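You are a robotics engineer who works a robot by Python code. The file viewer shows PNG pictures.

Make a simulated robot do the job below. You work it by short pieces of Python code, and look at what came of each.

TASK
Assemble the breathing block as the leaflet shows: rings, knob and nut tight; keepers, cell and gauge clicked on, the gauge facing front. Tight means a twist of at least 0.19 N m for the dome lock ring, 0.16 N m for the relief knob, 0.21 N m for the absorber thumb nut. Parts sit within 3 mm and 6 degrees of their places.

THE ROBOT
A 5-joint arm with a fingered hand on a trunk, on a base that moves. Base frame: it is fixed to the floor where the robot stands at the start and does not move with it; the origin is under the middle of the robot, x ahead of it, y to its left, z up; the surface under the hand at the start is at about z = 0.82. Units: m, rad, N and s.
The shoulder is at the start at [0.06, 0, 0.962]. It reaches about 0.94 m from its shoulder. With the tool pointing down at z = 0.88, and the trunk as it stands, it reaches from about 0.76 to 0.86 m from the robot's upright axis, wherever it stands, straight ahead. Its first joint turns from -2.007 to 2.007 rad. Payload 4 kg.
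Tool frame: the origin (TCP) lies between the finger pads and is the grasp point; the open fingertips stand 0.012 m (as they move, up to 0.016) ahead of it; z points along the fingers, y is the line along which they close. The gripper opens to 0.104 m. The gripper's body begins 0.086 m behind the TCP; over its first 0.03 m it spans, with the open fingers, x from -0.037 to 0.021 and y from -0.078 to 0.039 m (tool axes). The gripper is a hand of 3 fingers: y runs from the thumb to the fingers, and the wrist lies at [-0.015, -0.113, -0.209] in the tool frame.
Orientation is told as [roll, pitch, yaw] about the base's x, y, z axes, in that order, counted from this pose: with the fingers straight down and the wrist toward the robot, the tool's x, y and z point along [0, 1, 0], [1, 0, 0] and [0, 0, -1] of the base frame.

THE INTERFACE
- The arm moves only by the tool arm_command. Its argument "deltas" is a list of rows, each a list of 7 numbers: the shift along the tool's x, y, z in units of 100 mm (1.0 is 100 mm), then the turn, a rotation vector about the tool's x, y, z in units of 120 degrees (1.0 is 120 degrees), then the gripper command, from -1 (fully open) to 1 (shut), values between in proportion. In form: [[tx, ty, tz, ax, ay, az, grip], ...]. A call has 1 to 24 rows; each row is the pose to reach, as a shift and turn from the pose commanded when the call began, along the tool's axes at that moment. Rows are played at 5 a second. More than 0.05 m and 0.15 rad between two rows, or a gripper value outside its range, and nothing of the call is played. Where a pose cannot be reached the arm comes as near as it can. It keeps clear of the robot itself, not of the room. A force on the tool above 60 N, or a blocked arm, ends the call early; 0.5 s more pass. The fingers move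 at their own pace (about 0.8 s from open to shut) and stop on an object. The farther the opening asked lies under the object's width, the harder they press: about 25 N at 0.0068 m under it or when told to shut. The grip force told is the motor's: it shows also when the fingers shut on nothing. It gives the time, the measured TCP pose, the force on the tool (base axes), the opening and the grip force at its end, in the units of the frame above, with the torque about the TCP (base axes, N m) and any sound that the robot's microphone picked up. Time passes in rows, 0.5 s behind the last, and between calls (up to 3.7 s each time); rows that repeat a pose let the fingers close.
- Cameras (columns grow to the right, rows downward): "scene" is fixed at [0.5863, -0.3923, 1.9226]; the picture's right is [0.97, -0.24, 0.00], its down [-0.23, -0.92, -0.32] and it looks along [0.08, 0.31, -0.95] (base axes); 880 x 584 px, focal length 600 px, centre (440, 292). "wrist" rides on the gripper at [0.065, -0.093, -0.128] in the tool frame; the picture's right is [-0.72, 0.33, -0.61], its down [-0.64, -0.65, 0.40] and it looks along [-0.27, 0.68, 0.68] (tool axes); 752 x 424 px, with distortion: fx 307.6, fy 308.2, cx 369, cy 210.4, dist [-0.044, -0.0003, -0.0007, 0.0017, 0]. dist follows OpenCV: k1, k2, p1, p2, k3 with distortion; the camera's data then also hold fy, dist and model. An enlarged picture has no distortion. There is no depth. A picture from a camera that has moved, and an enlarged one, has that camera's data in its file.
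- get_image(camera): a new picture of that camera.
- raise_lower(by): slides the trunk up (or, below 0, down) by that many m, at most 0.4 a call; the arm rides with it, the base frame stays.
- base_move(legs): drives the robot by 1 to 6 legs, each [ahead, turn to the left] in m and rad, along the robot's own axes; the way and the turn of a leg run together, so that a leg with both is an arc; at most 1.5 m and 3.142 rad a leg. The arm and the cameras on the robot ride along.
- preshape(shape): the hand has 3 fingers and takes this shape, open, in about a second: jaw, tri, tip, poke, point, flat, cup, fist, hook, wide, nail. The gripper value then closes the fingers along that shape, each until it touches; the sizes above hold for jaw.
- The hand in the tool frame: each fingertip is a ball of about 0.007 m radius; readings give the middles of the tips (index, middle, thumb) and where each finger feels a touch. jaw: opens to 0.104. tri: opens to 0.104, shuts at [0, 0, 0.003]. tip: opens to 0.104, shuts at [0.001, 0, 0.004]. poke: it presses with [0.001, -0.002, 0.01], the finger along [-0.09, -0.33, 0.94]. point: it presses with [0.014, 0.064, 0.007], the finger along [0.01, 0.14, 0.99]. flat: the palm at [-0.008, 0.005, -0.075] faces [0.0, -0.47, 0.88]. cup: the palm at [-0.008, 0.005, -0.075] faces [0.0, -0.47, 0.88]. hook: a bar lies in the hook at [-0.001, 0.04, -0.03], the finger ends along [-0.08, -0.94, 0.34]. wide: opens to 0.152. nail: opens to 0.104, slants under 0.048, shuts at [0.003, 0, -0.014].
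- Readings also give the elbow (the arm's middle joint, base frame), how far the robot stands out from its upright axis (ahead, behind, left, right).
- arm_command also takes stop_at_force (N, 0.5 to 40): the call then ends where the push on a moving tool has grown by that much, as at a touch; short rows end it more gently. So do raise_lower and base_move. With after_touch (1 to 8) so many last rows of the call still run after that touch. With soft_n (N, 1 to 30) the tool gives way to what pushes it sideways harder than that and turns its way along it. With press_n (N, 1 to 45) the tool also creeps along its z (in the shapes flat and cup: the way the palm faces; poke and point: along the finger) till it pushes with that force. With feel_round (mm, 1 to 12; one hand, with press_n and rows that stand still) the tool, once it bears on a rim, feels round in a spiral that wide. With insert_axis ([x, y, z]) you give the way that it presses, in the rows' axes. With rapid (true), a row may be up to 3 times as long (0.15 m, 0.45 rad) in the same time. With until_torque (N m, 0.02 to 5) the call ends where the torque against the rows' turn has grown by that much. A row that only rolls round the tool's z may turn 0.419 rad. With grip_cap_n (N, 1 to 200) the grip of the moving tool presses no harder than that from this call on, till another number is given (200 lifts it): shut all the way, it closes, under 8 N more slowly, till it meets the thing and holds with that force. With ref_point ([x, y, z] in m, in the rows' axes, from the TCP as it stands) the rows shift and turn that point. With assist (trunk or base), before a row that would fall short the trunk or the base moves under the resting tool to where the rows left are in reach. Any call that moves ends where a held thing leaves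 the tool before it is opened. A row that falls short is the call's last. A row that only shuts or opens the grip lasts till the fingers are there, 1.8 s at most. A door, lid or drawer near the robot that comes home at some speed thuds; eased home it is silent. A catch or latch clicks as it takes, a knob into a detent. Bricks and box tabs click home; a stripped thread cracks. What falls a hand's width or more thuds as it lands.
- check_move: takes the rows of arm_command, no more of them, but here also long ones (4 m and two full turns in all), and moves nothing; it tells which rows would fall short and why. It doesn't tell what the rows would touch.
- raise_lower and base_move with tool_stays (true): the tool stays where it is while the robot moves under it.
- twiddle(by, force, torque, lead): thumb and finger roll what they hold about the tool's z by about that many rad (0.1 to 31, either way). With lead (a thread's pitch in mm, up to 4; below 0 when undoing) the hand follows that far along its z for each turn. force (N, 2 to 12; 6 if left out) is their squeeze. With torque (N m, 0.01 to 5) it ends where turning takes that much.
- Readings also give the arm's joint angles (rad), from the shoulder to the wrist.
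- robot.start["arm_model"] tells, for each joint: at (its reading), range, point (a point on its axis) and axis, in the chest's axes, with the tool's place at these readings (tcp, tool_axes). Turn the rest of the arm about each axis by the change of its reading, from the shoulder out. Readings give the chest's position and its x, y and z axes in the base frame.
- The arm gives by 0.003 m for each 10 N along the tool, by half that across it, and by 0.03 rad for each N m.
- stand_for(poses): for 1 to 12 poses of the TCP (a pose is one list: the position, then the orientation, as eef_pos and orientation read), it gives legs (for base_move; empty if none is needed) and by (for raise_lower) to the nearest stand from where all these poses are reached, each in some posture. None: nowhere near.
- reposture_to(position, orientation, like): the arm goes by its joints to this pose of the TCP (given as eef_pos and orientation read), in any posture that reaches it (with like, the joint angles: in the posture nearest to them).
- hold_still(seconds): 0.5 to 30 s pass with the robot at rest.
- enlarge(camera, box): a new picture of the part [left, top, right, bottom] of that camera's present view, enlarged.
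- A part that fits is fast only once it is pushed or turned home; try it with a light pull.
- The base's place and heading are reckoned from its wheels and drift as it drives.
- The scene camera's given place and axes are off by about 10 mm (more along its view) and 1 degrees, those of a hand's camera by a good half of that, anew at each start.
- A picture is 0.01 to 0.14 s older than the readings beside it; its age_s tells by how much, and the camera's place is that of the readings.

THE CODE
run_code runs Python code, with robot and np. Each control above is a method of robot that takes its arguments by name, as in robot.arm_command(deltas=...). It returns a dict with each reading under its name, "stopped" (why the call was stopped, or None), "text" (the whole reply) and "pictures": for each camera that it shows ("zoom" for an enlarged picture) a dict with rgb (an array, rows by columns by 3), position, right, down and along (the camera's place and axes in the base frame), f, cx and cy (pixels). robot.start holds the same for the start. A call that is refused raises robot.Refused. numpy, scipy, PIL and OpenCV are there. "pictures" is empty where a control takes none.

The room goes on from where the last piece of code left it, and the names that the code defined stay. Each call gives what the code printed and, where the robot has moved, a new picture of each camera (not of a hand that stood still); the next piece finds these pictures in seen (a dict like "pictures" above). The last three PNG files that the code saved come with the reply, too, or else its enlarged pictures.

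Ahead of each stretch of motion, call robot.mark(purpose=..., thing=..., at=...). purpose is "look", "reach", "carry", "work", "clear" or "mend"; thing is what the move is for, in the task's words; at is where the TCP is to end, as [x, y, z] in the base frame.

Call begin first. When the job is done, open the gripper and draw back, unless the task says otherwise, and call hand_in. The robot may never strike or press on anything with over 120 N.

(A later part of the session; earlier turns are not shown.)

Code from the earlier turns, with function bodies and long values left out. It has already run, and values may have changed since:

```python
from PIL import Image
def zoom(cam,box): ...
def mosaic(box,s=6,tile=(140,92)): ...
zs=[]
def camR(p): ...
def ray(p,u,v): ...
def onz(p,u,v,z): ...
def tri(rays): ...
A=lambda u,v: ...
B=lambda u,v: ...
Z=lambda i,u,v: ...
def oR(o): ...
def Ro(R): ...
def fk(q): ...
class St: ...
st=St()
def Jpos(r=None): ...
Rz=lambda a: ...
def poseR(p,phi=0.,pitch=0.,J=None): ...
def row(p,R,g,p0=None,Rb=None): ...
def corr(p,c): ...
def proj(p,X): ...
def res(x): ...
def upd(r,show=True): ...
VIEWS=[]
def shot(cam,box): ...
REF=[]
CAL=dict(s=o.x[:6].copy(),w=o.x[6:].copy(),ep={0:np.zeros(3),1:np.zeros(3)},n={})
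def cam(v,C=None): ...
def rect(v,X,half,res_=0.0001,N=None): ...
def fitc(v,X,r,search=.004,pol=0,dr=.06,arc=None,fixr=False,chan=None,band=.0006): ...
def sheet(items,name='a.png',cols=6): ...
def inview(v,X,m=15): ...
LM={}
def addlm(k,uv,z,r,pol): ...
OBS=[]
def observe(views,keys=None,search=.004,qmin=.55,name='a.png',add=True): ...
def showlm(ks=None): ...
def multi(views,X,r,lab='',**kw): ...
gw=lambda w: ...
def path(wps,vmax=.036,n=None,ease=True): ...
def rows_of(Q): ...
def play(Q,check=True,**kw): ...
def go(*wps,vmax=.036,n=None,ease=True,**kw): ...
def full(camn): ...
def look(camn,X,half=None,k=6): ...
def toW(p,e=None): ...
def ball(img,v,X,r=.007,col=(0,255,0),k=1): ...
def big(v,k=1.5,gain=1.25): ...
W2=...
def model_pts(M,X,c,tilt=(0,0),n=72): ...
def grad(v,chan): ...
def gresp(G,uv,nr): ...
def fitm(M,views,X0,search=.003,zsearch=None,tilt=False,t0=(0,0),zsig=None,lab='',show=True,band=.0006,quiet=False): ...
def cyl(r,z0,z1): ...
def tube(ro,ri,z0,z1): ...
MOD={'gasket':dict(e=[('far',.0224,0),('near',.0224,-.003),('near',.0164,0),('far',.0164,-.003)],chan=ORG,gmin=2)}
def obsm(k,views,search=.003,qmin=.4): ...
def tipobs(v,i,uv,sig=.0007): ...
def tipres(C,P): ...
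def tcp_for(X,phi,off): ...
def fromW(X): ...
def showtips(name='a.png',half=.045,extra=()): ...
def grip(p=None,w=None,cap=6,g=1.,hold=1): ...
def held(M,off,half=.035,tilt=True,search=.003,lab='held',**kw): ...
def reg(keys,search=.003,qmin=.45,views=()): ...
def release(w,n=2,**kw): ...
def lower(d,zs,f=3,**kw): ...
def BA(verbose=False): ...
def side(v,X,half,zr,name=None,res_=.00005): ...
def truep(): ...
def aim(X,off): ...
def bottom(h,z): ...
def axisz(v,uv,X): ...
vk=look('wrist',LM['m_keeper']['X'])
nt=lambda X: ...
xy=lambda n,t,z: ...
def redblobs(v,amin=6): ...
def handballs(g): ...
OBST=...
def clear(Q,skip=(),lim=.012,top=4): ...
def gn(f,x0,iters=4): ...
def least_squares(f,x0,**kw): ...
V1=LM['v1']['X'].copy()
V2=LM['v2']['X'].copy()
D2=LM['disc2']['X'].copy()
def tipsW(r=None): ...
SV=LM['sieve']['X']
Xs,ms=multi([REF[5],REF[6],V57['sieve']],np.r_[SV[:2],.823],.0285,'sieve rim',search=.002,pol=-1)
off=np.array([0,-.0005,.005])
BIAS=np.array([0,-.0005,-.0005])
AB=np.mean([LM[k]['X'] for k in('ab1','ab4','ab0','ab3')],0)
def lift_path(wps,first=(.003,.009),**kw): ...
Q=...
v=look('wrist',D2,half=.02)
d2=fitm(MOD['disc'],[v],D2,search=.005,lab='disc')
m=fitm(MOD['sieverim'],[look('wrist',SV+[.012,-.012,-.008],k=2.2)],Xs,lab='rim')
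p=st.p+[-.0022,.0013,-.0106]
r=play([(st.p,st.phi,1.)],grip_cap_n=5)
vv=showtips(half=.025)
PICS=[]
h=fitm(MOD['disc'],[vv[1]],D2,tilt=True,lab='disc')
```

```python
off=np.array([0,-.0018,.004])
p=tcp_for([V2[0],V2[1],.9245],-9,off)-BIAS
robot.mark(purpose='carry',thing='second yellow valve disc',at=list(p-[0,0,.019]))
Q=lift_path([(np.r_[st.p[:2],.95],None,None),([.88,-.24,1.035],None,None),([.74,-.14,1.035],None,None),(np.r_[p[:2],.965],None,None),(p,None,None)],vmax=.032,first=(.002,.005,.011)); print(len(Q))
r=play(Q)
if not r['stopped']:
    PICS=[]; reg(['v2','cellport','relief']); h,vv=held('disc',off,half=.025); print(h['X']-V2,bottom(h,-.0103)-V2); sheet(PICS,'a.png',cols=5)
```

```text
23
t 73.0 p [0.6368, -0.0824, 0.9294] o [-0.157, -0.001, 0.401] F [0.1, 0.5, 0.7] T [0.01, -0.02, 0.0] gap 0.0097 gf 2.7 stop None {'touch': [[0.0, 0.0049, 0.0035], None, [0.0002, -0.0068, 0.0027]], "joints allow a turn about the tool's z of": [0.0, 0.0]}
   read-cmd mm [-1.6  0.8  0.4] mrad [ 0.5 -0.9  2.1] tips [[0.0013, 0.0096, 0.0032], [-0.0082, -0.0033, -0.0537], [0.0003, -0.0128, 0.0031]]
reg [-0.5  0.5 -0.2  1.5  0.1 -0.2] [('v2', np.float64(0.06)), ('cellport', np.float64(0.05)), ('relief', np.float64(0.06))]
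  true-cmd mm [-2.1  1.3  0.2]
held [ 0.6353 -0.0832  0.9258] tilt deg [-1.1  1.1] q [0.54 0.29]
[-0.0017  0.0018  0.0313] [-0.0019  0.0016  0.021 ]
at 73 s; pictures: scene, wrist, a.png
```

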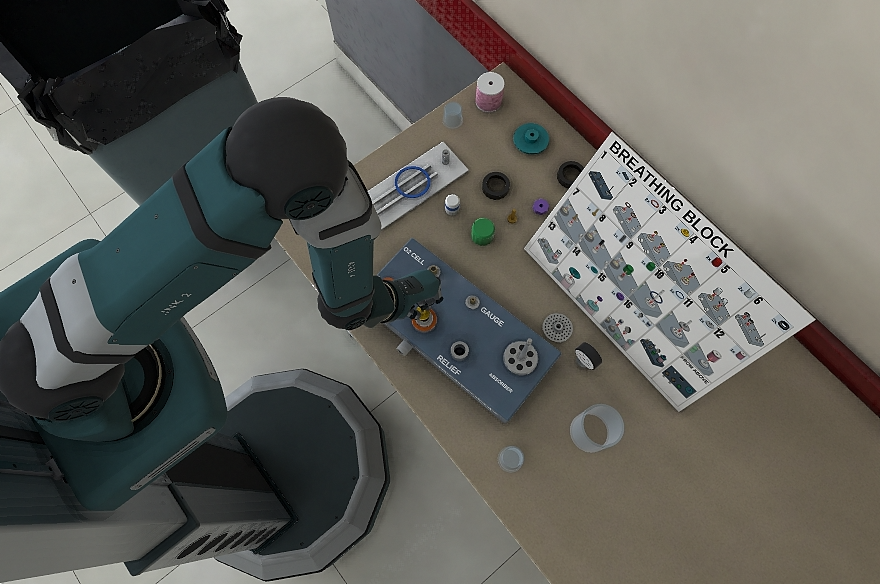

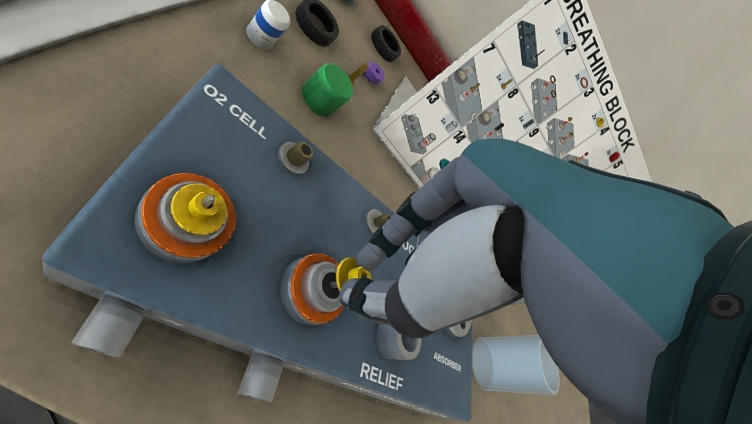

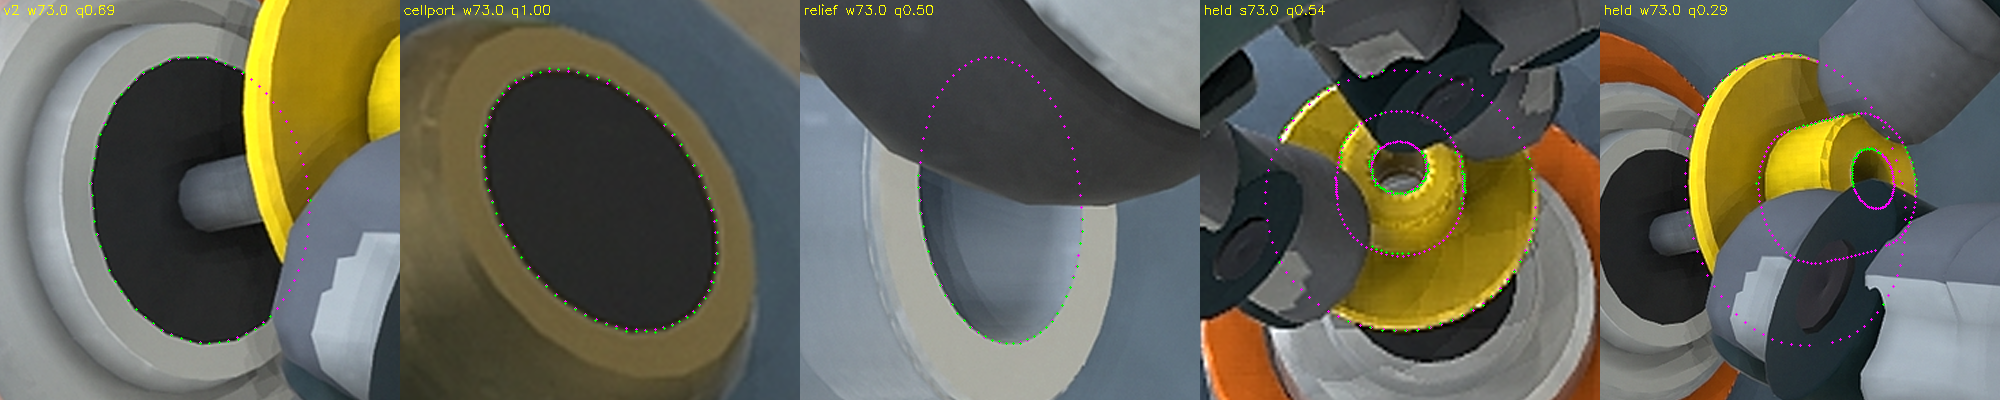

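```python
PICS=[]; dd=fitm(MOD['disc'],[look('wrist',V1+[0,0,.01],half=.02)],V1+[0,0,.0103],lab='disc1 placed'); print(dd['X']-V1)
d=V2-bottom(h,-.009); r=go((st.p+[d[0],d[1],-.0035],None,None),n=2)
reg(['v2','cellport']); h,vv=held('disc',st.R.T@(h['X']+[d[0],d[1],-.0035]-st.p-BIAS),half=.025); d=V2-bottom(h,-.009); print(d)
if np.hypot(*d[:2])<.0012:
    dz=h['X'][2]-(V2[2]+.0108)
    r=lower(d*.7,[.002,.004,.007,.011,dz-.002,dz],f=2)
    reg(['cellport']); h2,vv=held('disc',off,half=.025); print(h2['X']-V2)
sheet(PICS,'a.png',cols=5)
```

```text
disc1 placed [ 0.5856 -0.012   0.9049] tilt deg [ 0. -0.] q [0.69]
[-0.0002 -0.0006  0.0103]
t 73.9 p [0.6395, -0.0838, 0.9254] o [-0.156, -0.002, 0.399] F [0.9, -0.5, 0.8] T [-0.04, -0.01, 0.01] gap 0.0097 gf 3.4 stop None {'touch': [[0.0, 0.004, 0.0034], None, [-0.0001, -0.0071, 0.0035]], "joints allow a turn about the tool's z of": [0.0, 0.0]}
   read-cmd mm [-0.7  1.1 -0.1] mrad [ 1.8 -1.4  5. ] tips [[0.0013, 0.0096, 0.0032], [-0.0082, -0.0033, -0.0537], [0.0003, -0.0128, 0.0031]]
reg [-0.7 -0.7 -0.9  0.  -0.1 -0.9] [('v2', np.float64(0.08)), ('cellport', np.float64(0.07))]
  true-cmd mm [-1.4  0.4 -1. ]
held [ 0.6375 -0.085   0.9231] tilt deg [-1.3  1. ] q [0.51 0.26]
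[-0.0004  0.0002 -0.0195]
t 75.4 p [0.6387, -0.083, 0.9083] o [-0.156, -0.002, 0.399] F [-0.1, -0.1, 0.8] T [0.04, -0.01, -0.01] gap 0.0097 gf 2.6 stop None {'touch': [[-0.0001, 0.0051, 0.0038], None, [0.0, -0.0068, 0.0026]], "joints allow a turn about the tool's z of": [0.0, 0.0]}
   read-cmd mm [-1.2  1.7  0.5] mrad [ 1.8 -1.4  4.5] tips [[0.0013, 0.0096, 0.0032], [-0.0082, -0.0033, -0.0537], [0.0003, -0.0128, 0.0031]]
reg [ 0.5  0.   0.2  0.2 -0.1 -0.1] [('cellport', np.float64(0.01))]
  true-cmd mm [-0.8  1.7  0.7]
held [ 0.6375 -0.0844  0.9055] tilt deg [-1.9 -1.1] q [0.49 0.29]
[0.0005 0.0006 0.0109]
at 75 s; pictures: scene, wrist, a.png
```

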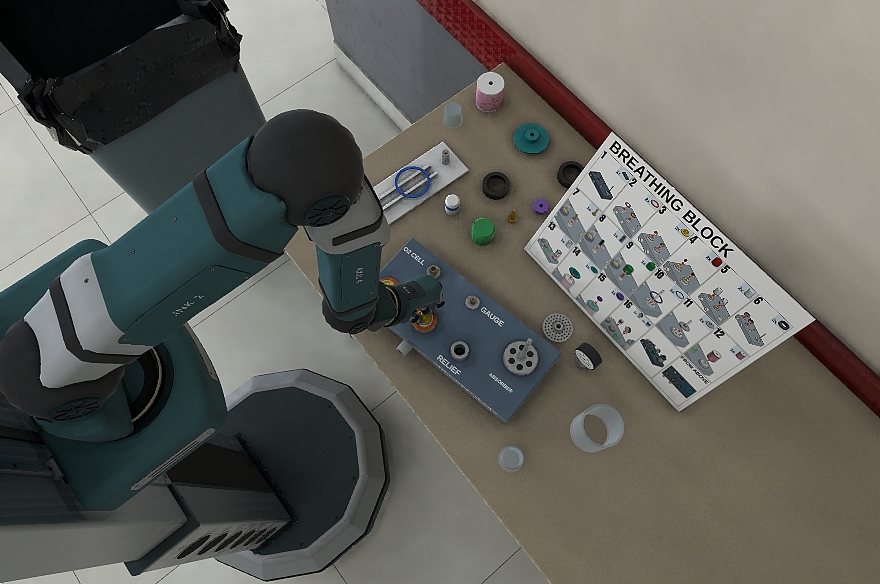

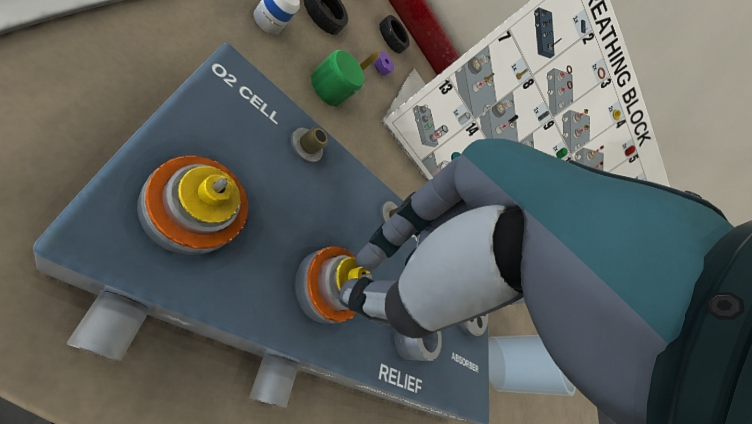

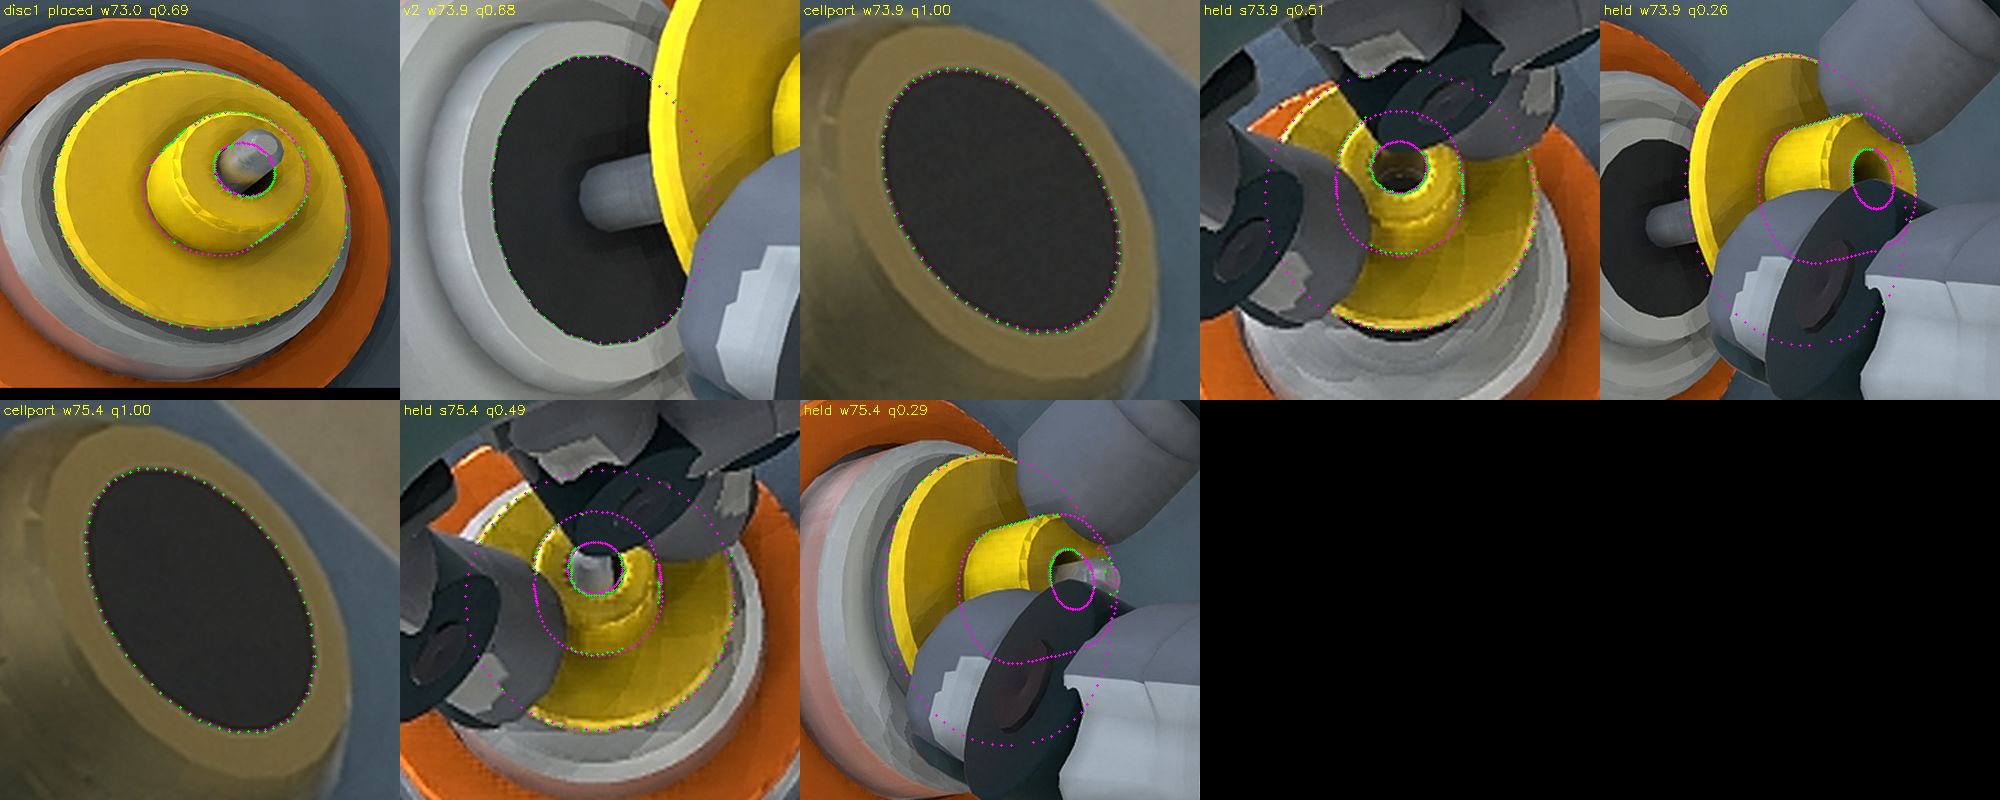

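```python
def fitdims(mk,vals,views,X0,**kw):
    best=None
    for val in vals:
        m=fitm(mk(*val),views,X0,show=False,quiet=True,**kw); s=np.mean(m['q'])
        if best is None or s>best[0]: best=(s,val,m)
    print('best',best[0],best[1],best[2]['X']); return best
mk=lambda r,h:dict(e=[('far',r-.0003,-.0003),('side',r,-h+.001,-.001),('near',r-.0001,-h+.0002)],gmin=2)
KV=[REF[0],W2[3],vk,zs[1]]
b=fitdims(mk,[(r_,h_) for r_ in(.006,.0063,.0065) for h_ in(.010,.011,.012)],KV,LM['m_keeper']['X']+[0,0,.001],search=.0015)
MOD['keeper']=mk(*b[1]); PICS=[]; k1=fitm(MOD['keeper'],KV,b[2]['X'],lab='keeper'); sheet(PICS,'a.png'); LM['k1']=dict(X=k1['X'],M='keeper',r=.008)
vtmp=[v for v in VIEWS if v['t']==41.2 and v['cam']=='wrist']
Image.fromarray(side(vk,k1['X'],.012,(.805,.845))).save('b.png')
```

```text
best 0.7720588235294118 (0.0065, 0.011) [0.4969 0.0555 0.8313]
keeper [0.4969 0.0555 0.8313] tilt deg [0. 0.] q [0.91 0.83 0.35 0.99]
at 75 s; pictures: a.png, b.png
```

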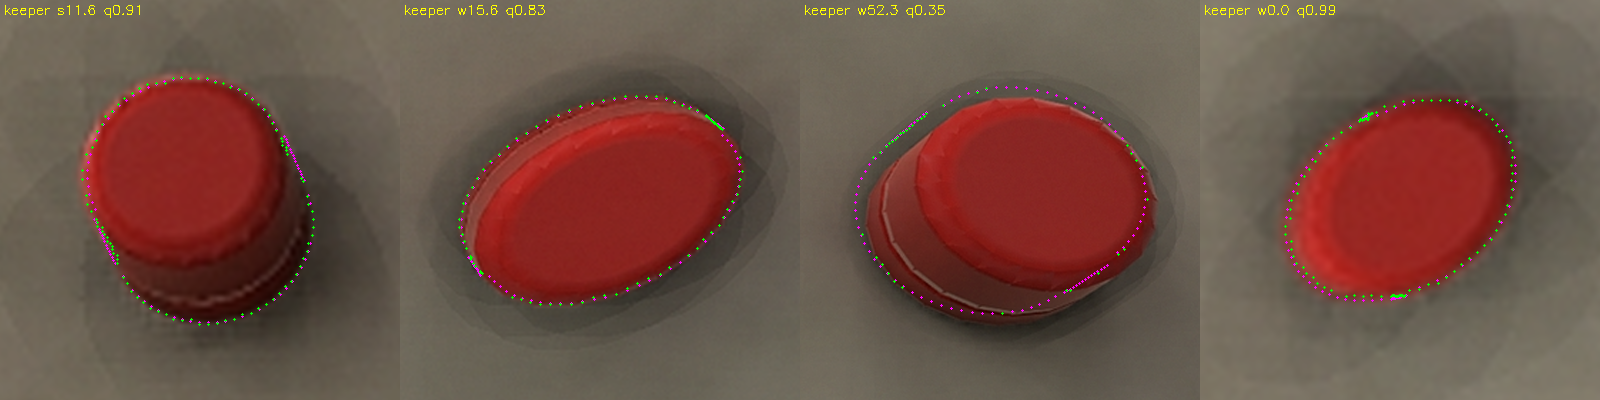

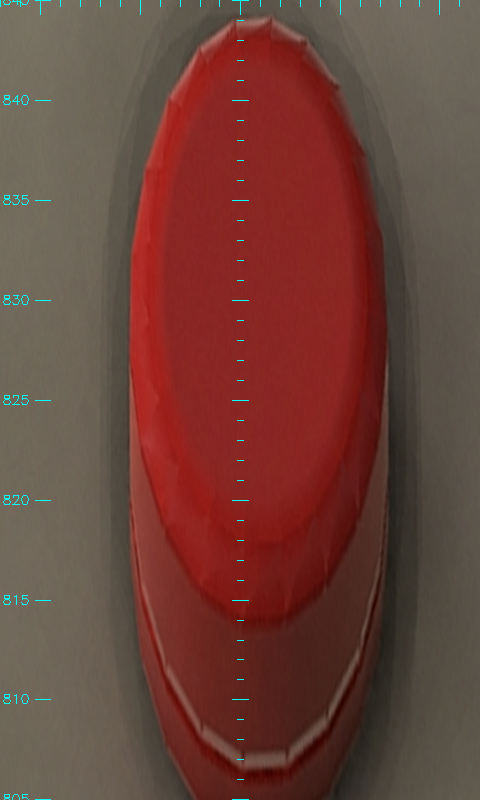

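```python
robot.mark(purpose='clear',thing='second yellow valve disc',at=list(st.p+[0,0,.04]))
r=release(.030,1)
K1=LM['k1']['X'].copy(); PIN=[0,-.0015,.0035]
p=tcp_for(K1+[0,0,-.003],-14,PIN)-np.array([-.001,.001,0])
robot.mark(purpose='reach',thing='first red keeper',at=list(p))
Q=path([(np.r_[st.p[:2],.95],None,None),([.56,.005,.945],-12,None),(np.r_[p[:2],.905],-14,None),(p+[0,0,.018],-14,None)],vmax=.028); clear(Q[2:])
r=play(Q)
PICS=[]; k=fitm(MOD['keeper'],[look('scene',K1)],K1,lab='k'); reg(['k1','cellport']); print(truep()+st.R@PIN-K1); sheet(PICS,'b.png'); vv=showtips(half=.035)
```

```text
t 76.9 p [0.6387, -0.083, 0.9085] o [-0.156, -0.002, 0.399] F [-0.2, -0.7, 0.2] T [0.01, 0.0, -0.01] gap 0.0305 gf 0.1 stop None {'mean force': [-0.12, -0.01, 0.01], "joints allow a turn about the tool's z of": [0.0, 0.0]}
   read-cmd mm [-1.2  1.7  0.7] mrad [ 1.8 -1.4  4.5] tips [[-0.0003, 0.0224, 0.0041], [-0.0084, -0.0029, -0.0483], [0.0007, -0.0229, 0.0033]]
clearance [('v1', (0.022, 'itip')), ('v2', (0.027, 'itip')), ('block', (0.05, 'ttip')), ('cellport', (0.076, 'itip'))]
t 79.9 p [0.4965, 0.0576, 0.851] o [-0.241, -0.003, 1.028] F [0.4, -0.1, -0.1] T [0.03, -0.02, 0.02] gap 0.0306 gf 0.1 stop None {"joints allow a turn about the tool's z of": [0.0, 0.0]}
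   read-cmd mm [-1.4  1.4  1.3] mrad [ 4.3  1.3 -0.2] tips [[-0.0003, 0.0224, 0.0041], [-0.0093, -0.0046, -0.0476], [0.0007, -0.0229, 0.0033]]
k [0.4967 0.0555 0.8313] tilt deg [ 0. -0.] q [0.84]
reg [-0.2  1.3 -0.9 -0.2  0.9  7.2] [('k1', np.float64(0.04)), ('cellport', np.float64(0.04))]
  true-cmd mm [-1.6  2.7  0.5]
[-0.0006  0.0017  0.0155]
at 80 s; pictures: scene, wrist, b.png, a.png
```

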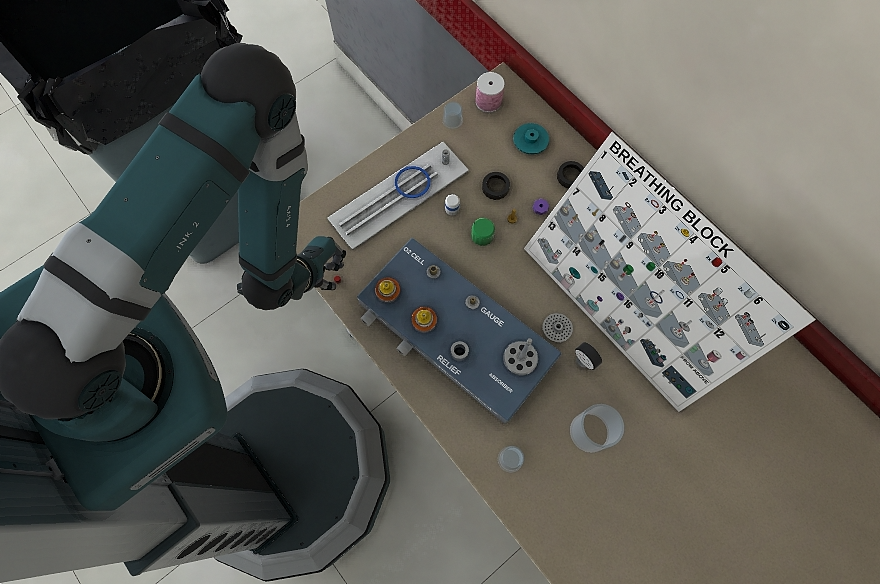

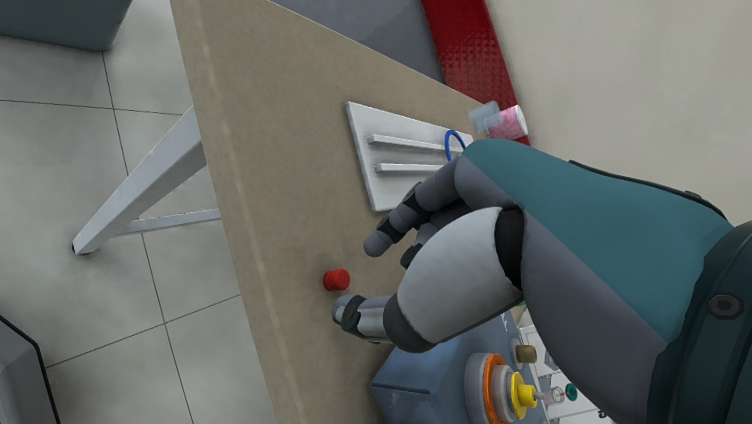

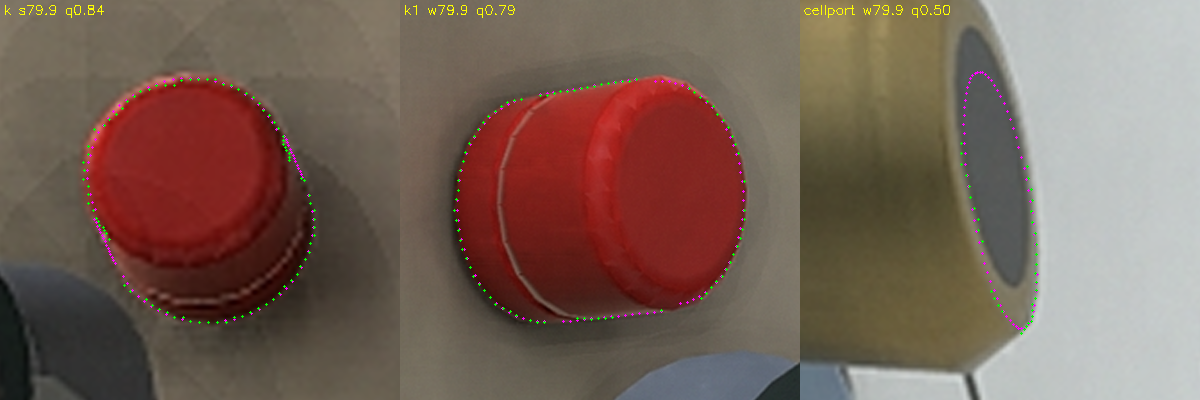

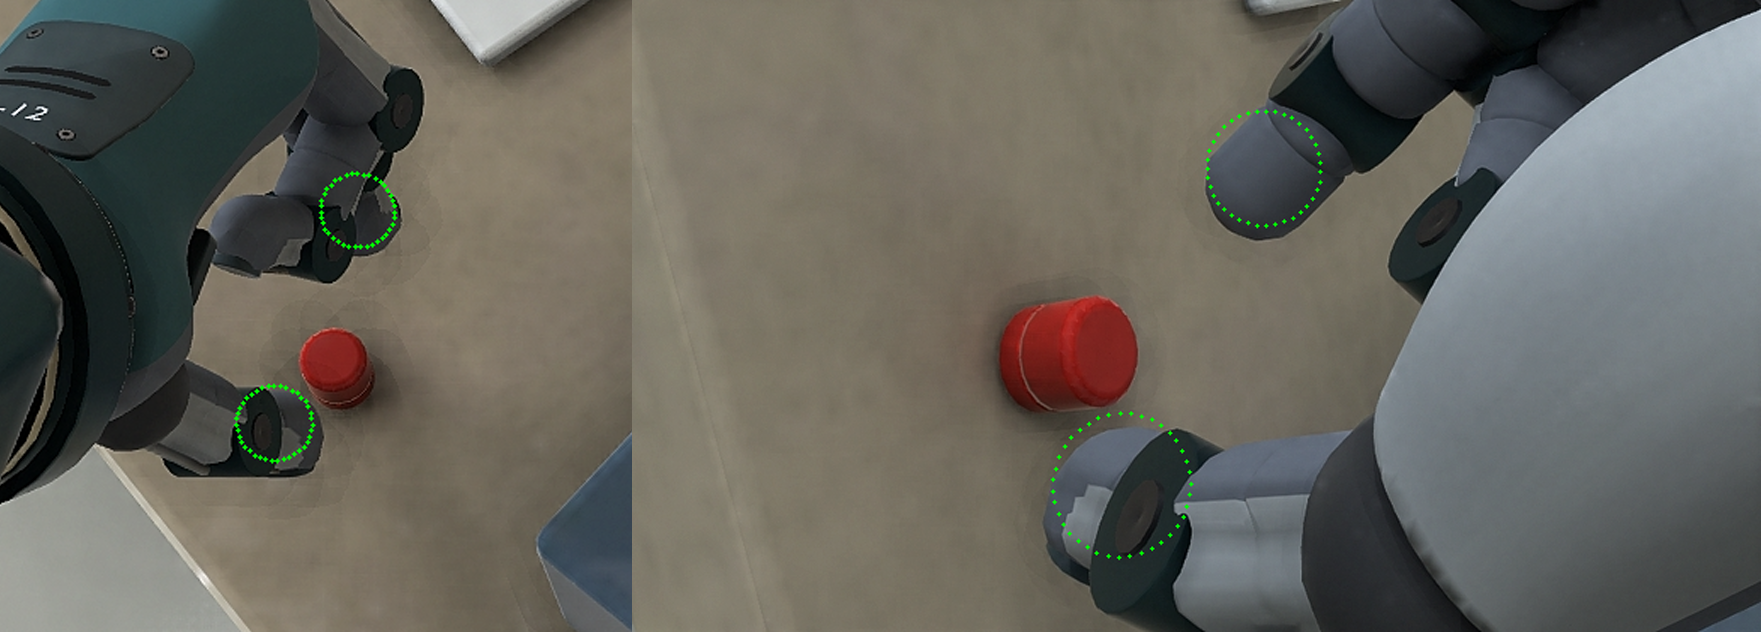

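```python
def unreg():
    t=st.r['t']; OBS[:]=[m for m in OBS if m['v']['t']!=t or m['v']['cam']!='wrist']; CAL['n'].pop(t,None)
unreg(); OBS[:]=[m for m in OBS if not(m['k']=='disc2' and m['v']['t']>58)]
LM['d1p']=dict(X=dd['X'].copy(),M='disc',r=.012)
PICS=[]; reg(['k1','d1p']); print(truep()+st.R@PIN-K1); sheet(PICS,'b.png')
p=aim(K1+[0,0,-.0032],PIN); print(p-st.p)
def descend(p,f=3,fr=((.6,.25),(1,.55),(1,.8),(1,.94),(1,1))):
    return play([(st.p+(p-st.p)*[a,a,b],st.phi,st.g) for a,b in fr],stop_at_force=f)
r=descend(p); print(r.get('touch'))
reg(['k1','d1p']); print(truep()+st.R@PIN-K1); vv=showtips(half=.025)
```

```text
reg [-0.3  1.2 -0.8  0.9  0.6 -0.5] [('k1', np.float64(0.04)), ('d1p', np.float64(0.04))]
  true-cmd mm [-1.7  2.6  0.6]
[-0.0008  0.0016  0.0156]
[ 0.0008 -0.0016 -0.0188]
t 81.9 p [0.497, 0.0564, 0.8322] o [-0.243, -0.003, 1.028] F [0.4, -0.4, 0.0] T [-0.03, 0.03, -0.01] gap 0.0306 gf 0.1 stop stopped in row 5: the force on the tool changed by as much as was asked; the commanded pose now lies on the row's line, as far along as the tool got {'touch': [None, None, [0.003, -0.0268, 0.012]], "joints allow a turn about the tool's z of": [0.0, 0.0], 'stopped in row 5': "the force on the tool changed by as much as was asked; the commanded pose now lies on the row's line, as far along as the tool got"}
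t: 81.9
eef_pos: [0.497, 0.0564, 0.8322]
orientation: [-0.243, -0.003, 1.028]
force: [0.4, -0.4, 0.0]
torque: [-0.03, 0.03, -0.01]
finger_gap: 0.0306
gripper_force: 0.1
shape: tip
fingertips: [[-0.0003, 0.0224, 0.0041], [-0.0093, -0.0046, -0.0476], [0.0007, -0.0229, 0.0033]]
touch: [-, -, [0.003, -0.0268, 0.012]]
joint angles: [-0.298, 1.304, 0.0, 2.283, 0.0, -1.133, -0.391]
elbow: [0.4972, 0.0547, 1.3753]
joints allow a turn about the tool's z of: [0.0, 0.0]
trunk travel left (down, up): [-0.835, 0.155]
robot x, y, heading: [0.1896, -0.1915, 0.427]
stands out: [0.46, 0.286, 0.326, 0.326]
chest position: [0.1878, -0.1933, 1.3217]
chest axes: [[0.913, 0.4081, 0.0], [-0.4081, 0.913, -0.0001], [0.0, 0.0001, 1.0]]
stopped in row 5: the force on the tool changed by as much as was asked; the commanded pose now lies on the row's line, as far along as the tool got
[None, None, [0.003, -0.0268, 0.012]]
reg [ 1.8  0.4  0.5 -0.   0.   0. ] [('k1', np.float64(0.03))]
  true-cmd mm [1.8 0.4 0.5]
[ 0.0019 -0.0004 -0.002 ]
at 82 s; pictures: scene, wrist, b.png, a.png
```

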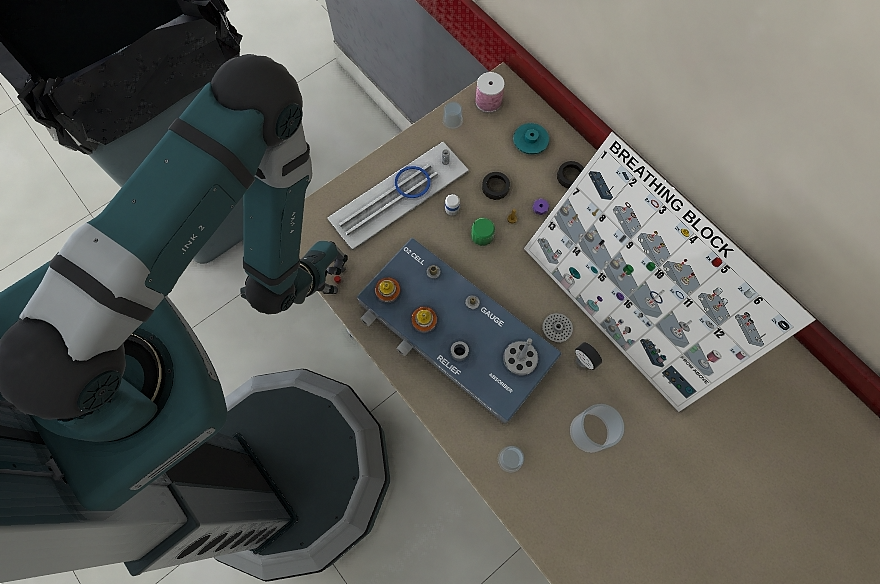

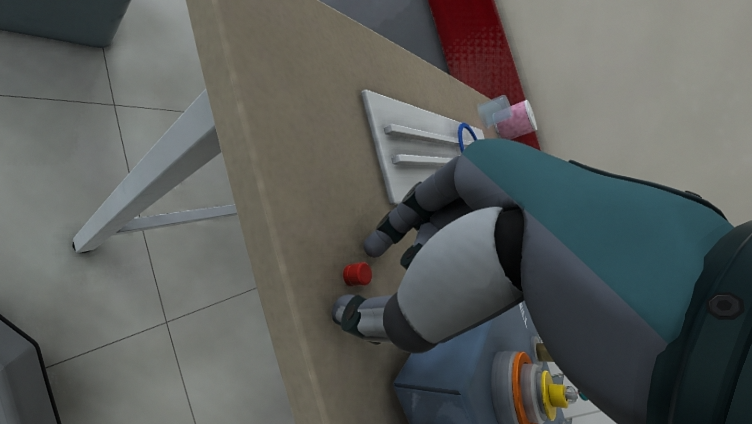

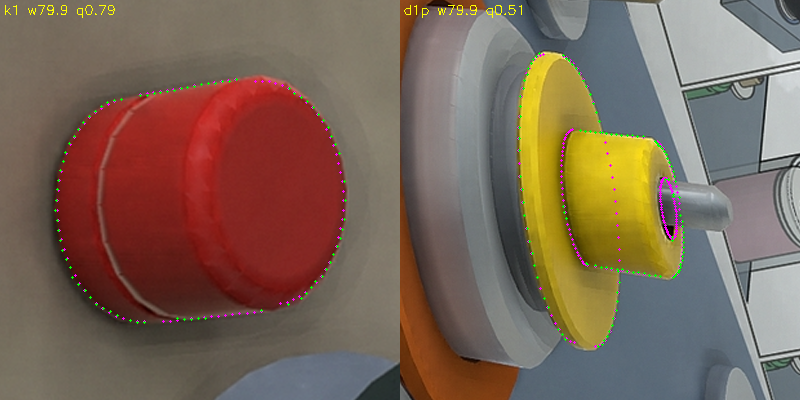

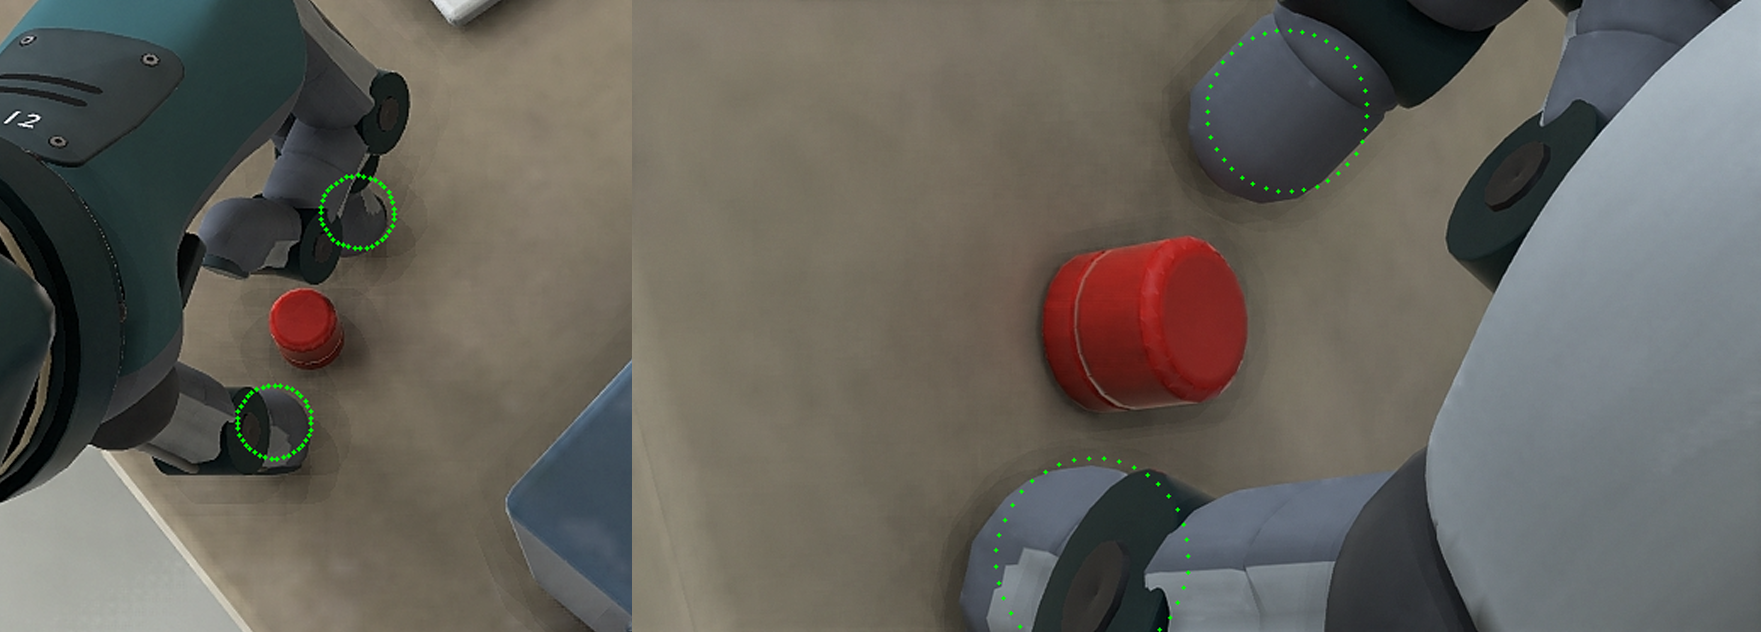

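```python
p=st.p+[-.0015,.0005,.0004]
r=play([(p,st.phi,gw(.024)),(p,st.phi,1.)],grip_cap_n=7)
vv=showtips(half=.025)
PICS=[]; h=fitm(MOD['keeper'],[look('scene',K1)],K1,lab='k');h=fitm(MOD['keeper'],[vv[1]],K1,tilt=True,lab='k'); sheet(PICS,'b.png')
```

```text
t 82.7 p [0.4958, 0.0551, 0.8322] o [-0.241, -0.003, 1.028] F [-0.6, -0.1, 1.4] T [0.0, 0.03, -0.03] gap 0.0216 gf 0.0 stop None {'touch': [[0.0033, 0.0173, 0.0118], None, [0.004, -0.0208, 0.0126]], "joints allow a turn about the tool's z of": [0.0, 0.0]}
   read-cmd mm [ 0.3 -1.8 -0.4] mrad [ 4.3  1.3 -6.5] tips [[-0.0007, 0.0162, 0.0033], [-0.0099, -0.0046, -0.0497], [0.0002, -0.0174, 0.0027]]
k [0.4967 0.0556 0.8313] tilt deg [-0.  0.] q [0.7]
k [0.4962 0.055  0.8313] tilt deg [ 0.7 -3.7] q [0.72]
at 83 s; pictures: scene, wrist, a.png, b.png
```

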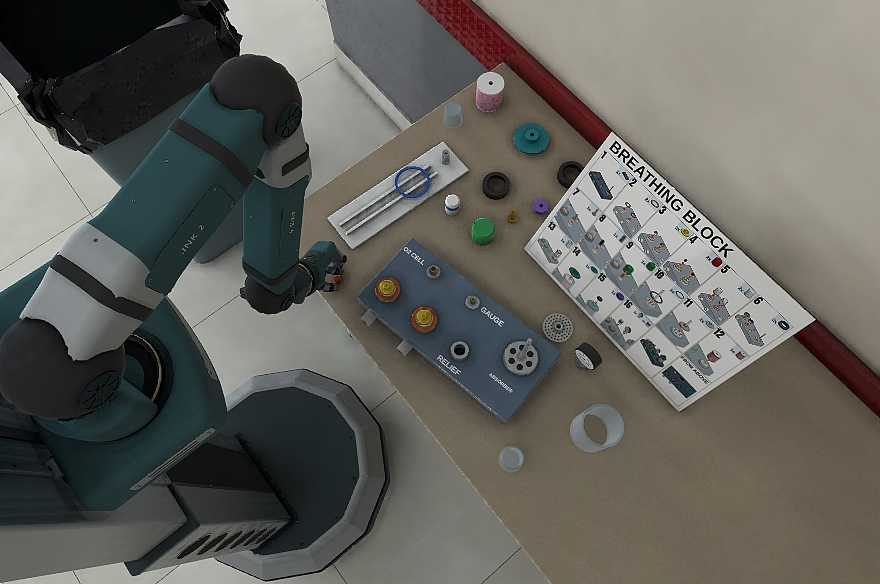

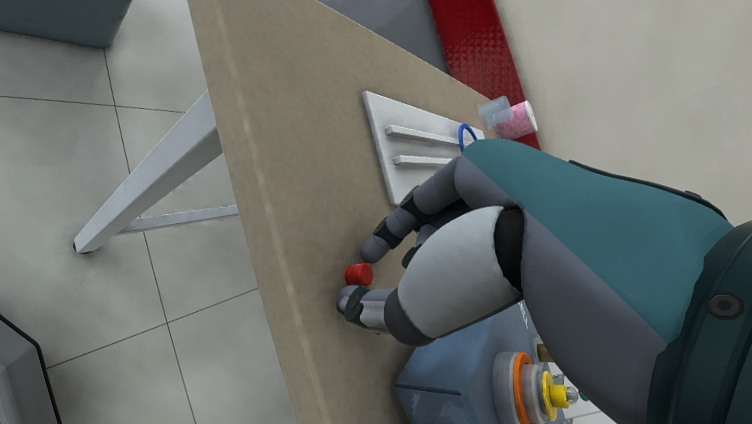

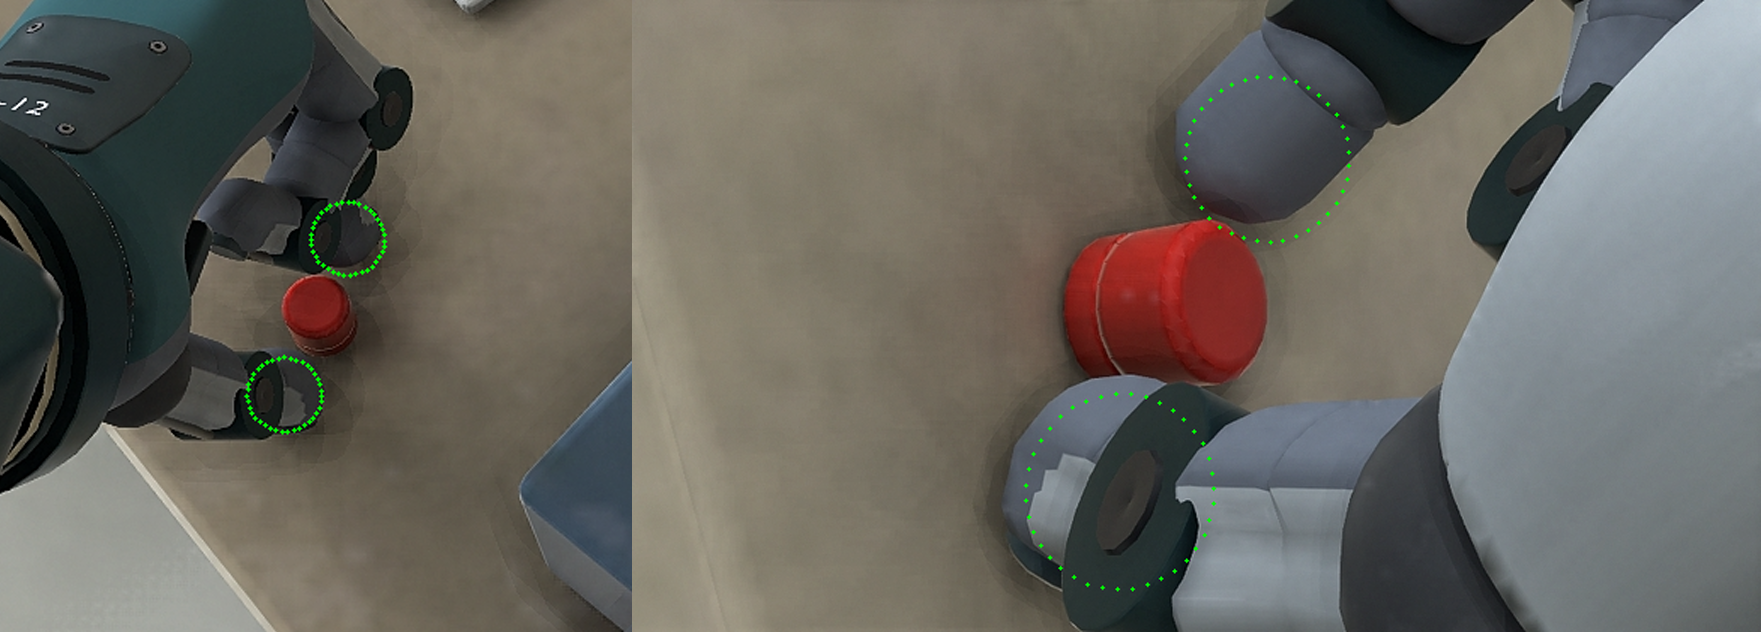

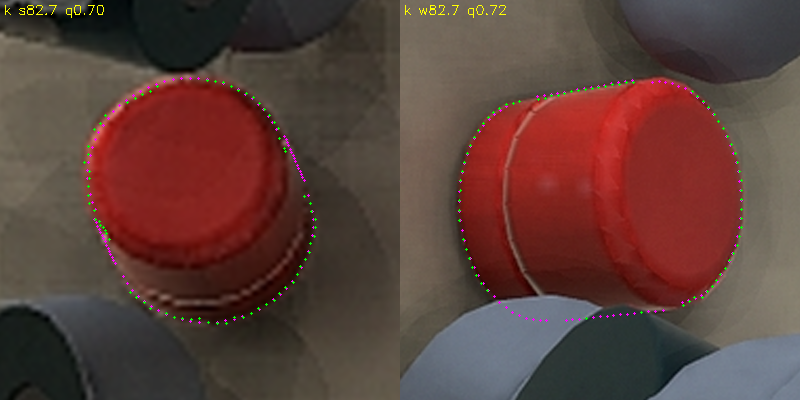

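```python
p=st.p+[0,0,.0006]
r=play([(p,st.phi,1.)]*3,grip_cap_n=7)
vv=showtips(half=.025)
PICS=[]; h=fitm(MOD['keeper'],[look('scene',K1)],K1,lab='k');h=fitm(MOD['keeper'],[vv[1]],K1,tilt=True,lab='k'); sheet(PICS,'b.png')
```

```text
t 83.8 p [0.4967, 0.0569, 0.8342] o [-0.241, -0.003, 1.028] F [-0.1, -0.6, -0.3] T [0.02, 0.0, 0.03] gap 0.0098 gf 3.3 stop None {'mean force': [0.21, 0.0, 0.68], 'touch': [[0.0001, 0.0061, 0.0044], None, [-0.0008, -0.0073, 0.0029]], "joints allow a turn about the tool's z of": [0.0, 0.0]}
   read-cmd mm [1.2 0.  1. ] mrad [ 4.3  1.3 -6.5] tips [[0.0012, 0.0113, 0.0036], [-0.0081, -0.0025, -0.0512], [-0.0003, -0.0132, 0.0029]]
k [0.4958 0.0549 0.8313] tilt deg [0. 0.] q [0.54]
k [0.4963 0.0544 0.8313] tilt deg [ 1.9 -5. ] q [0.59]
at 84 s; pictures: scene, wrist, a.png, b.png
```

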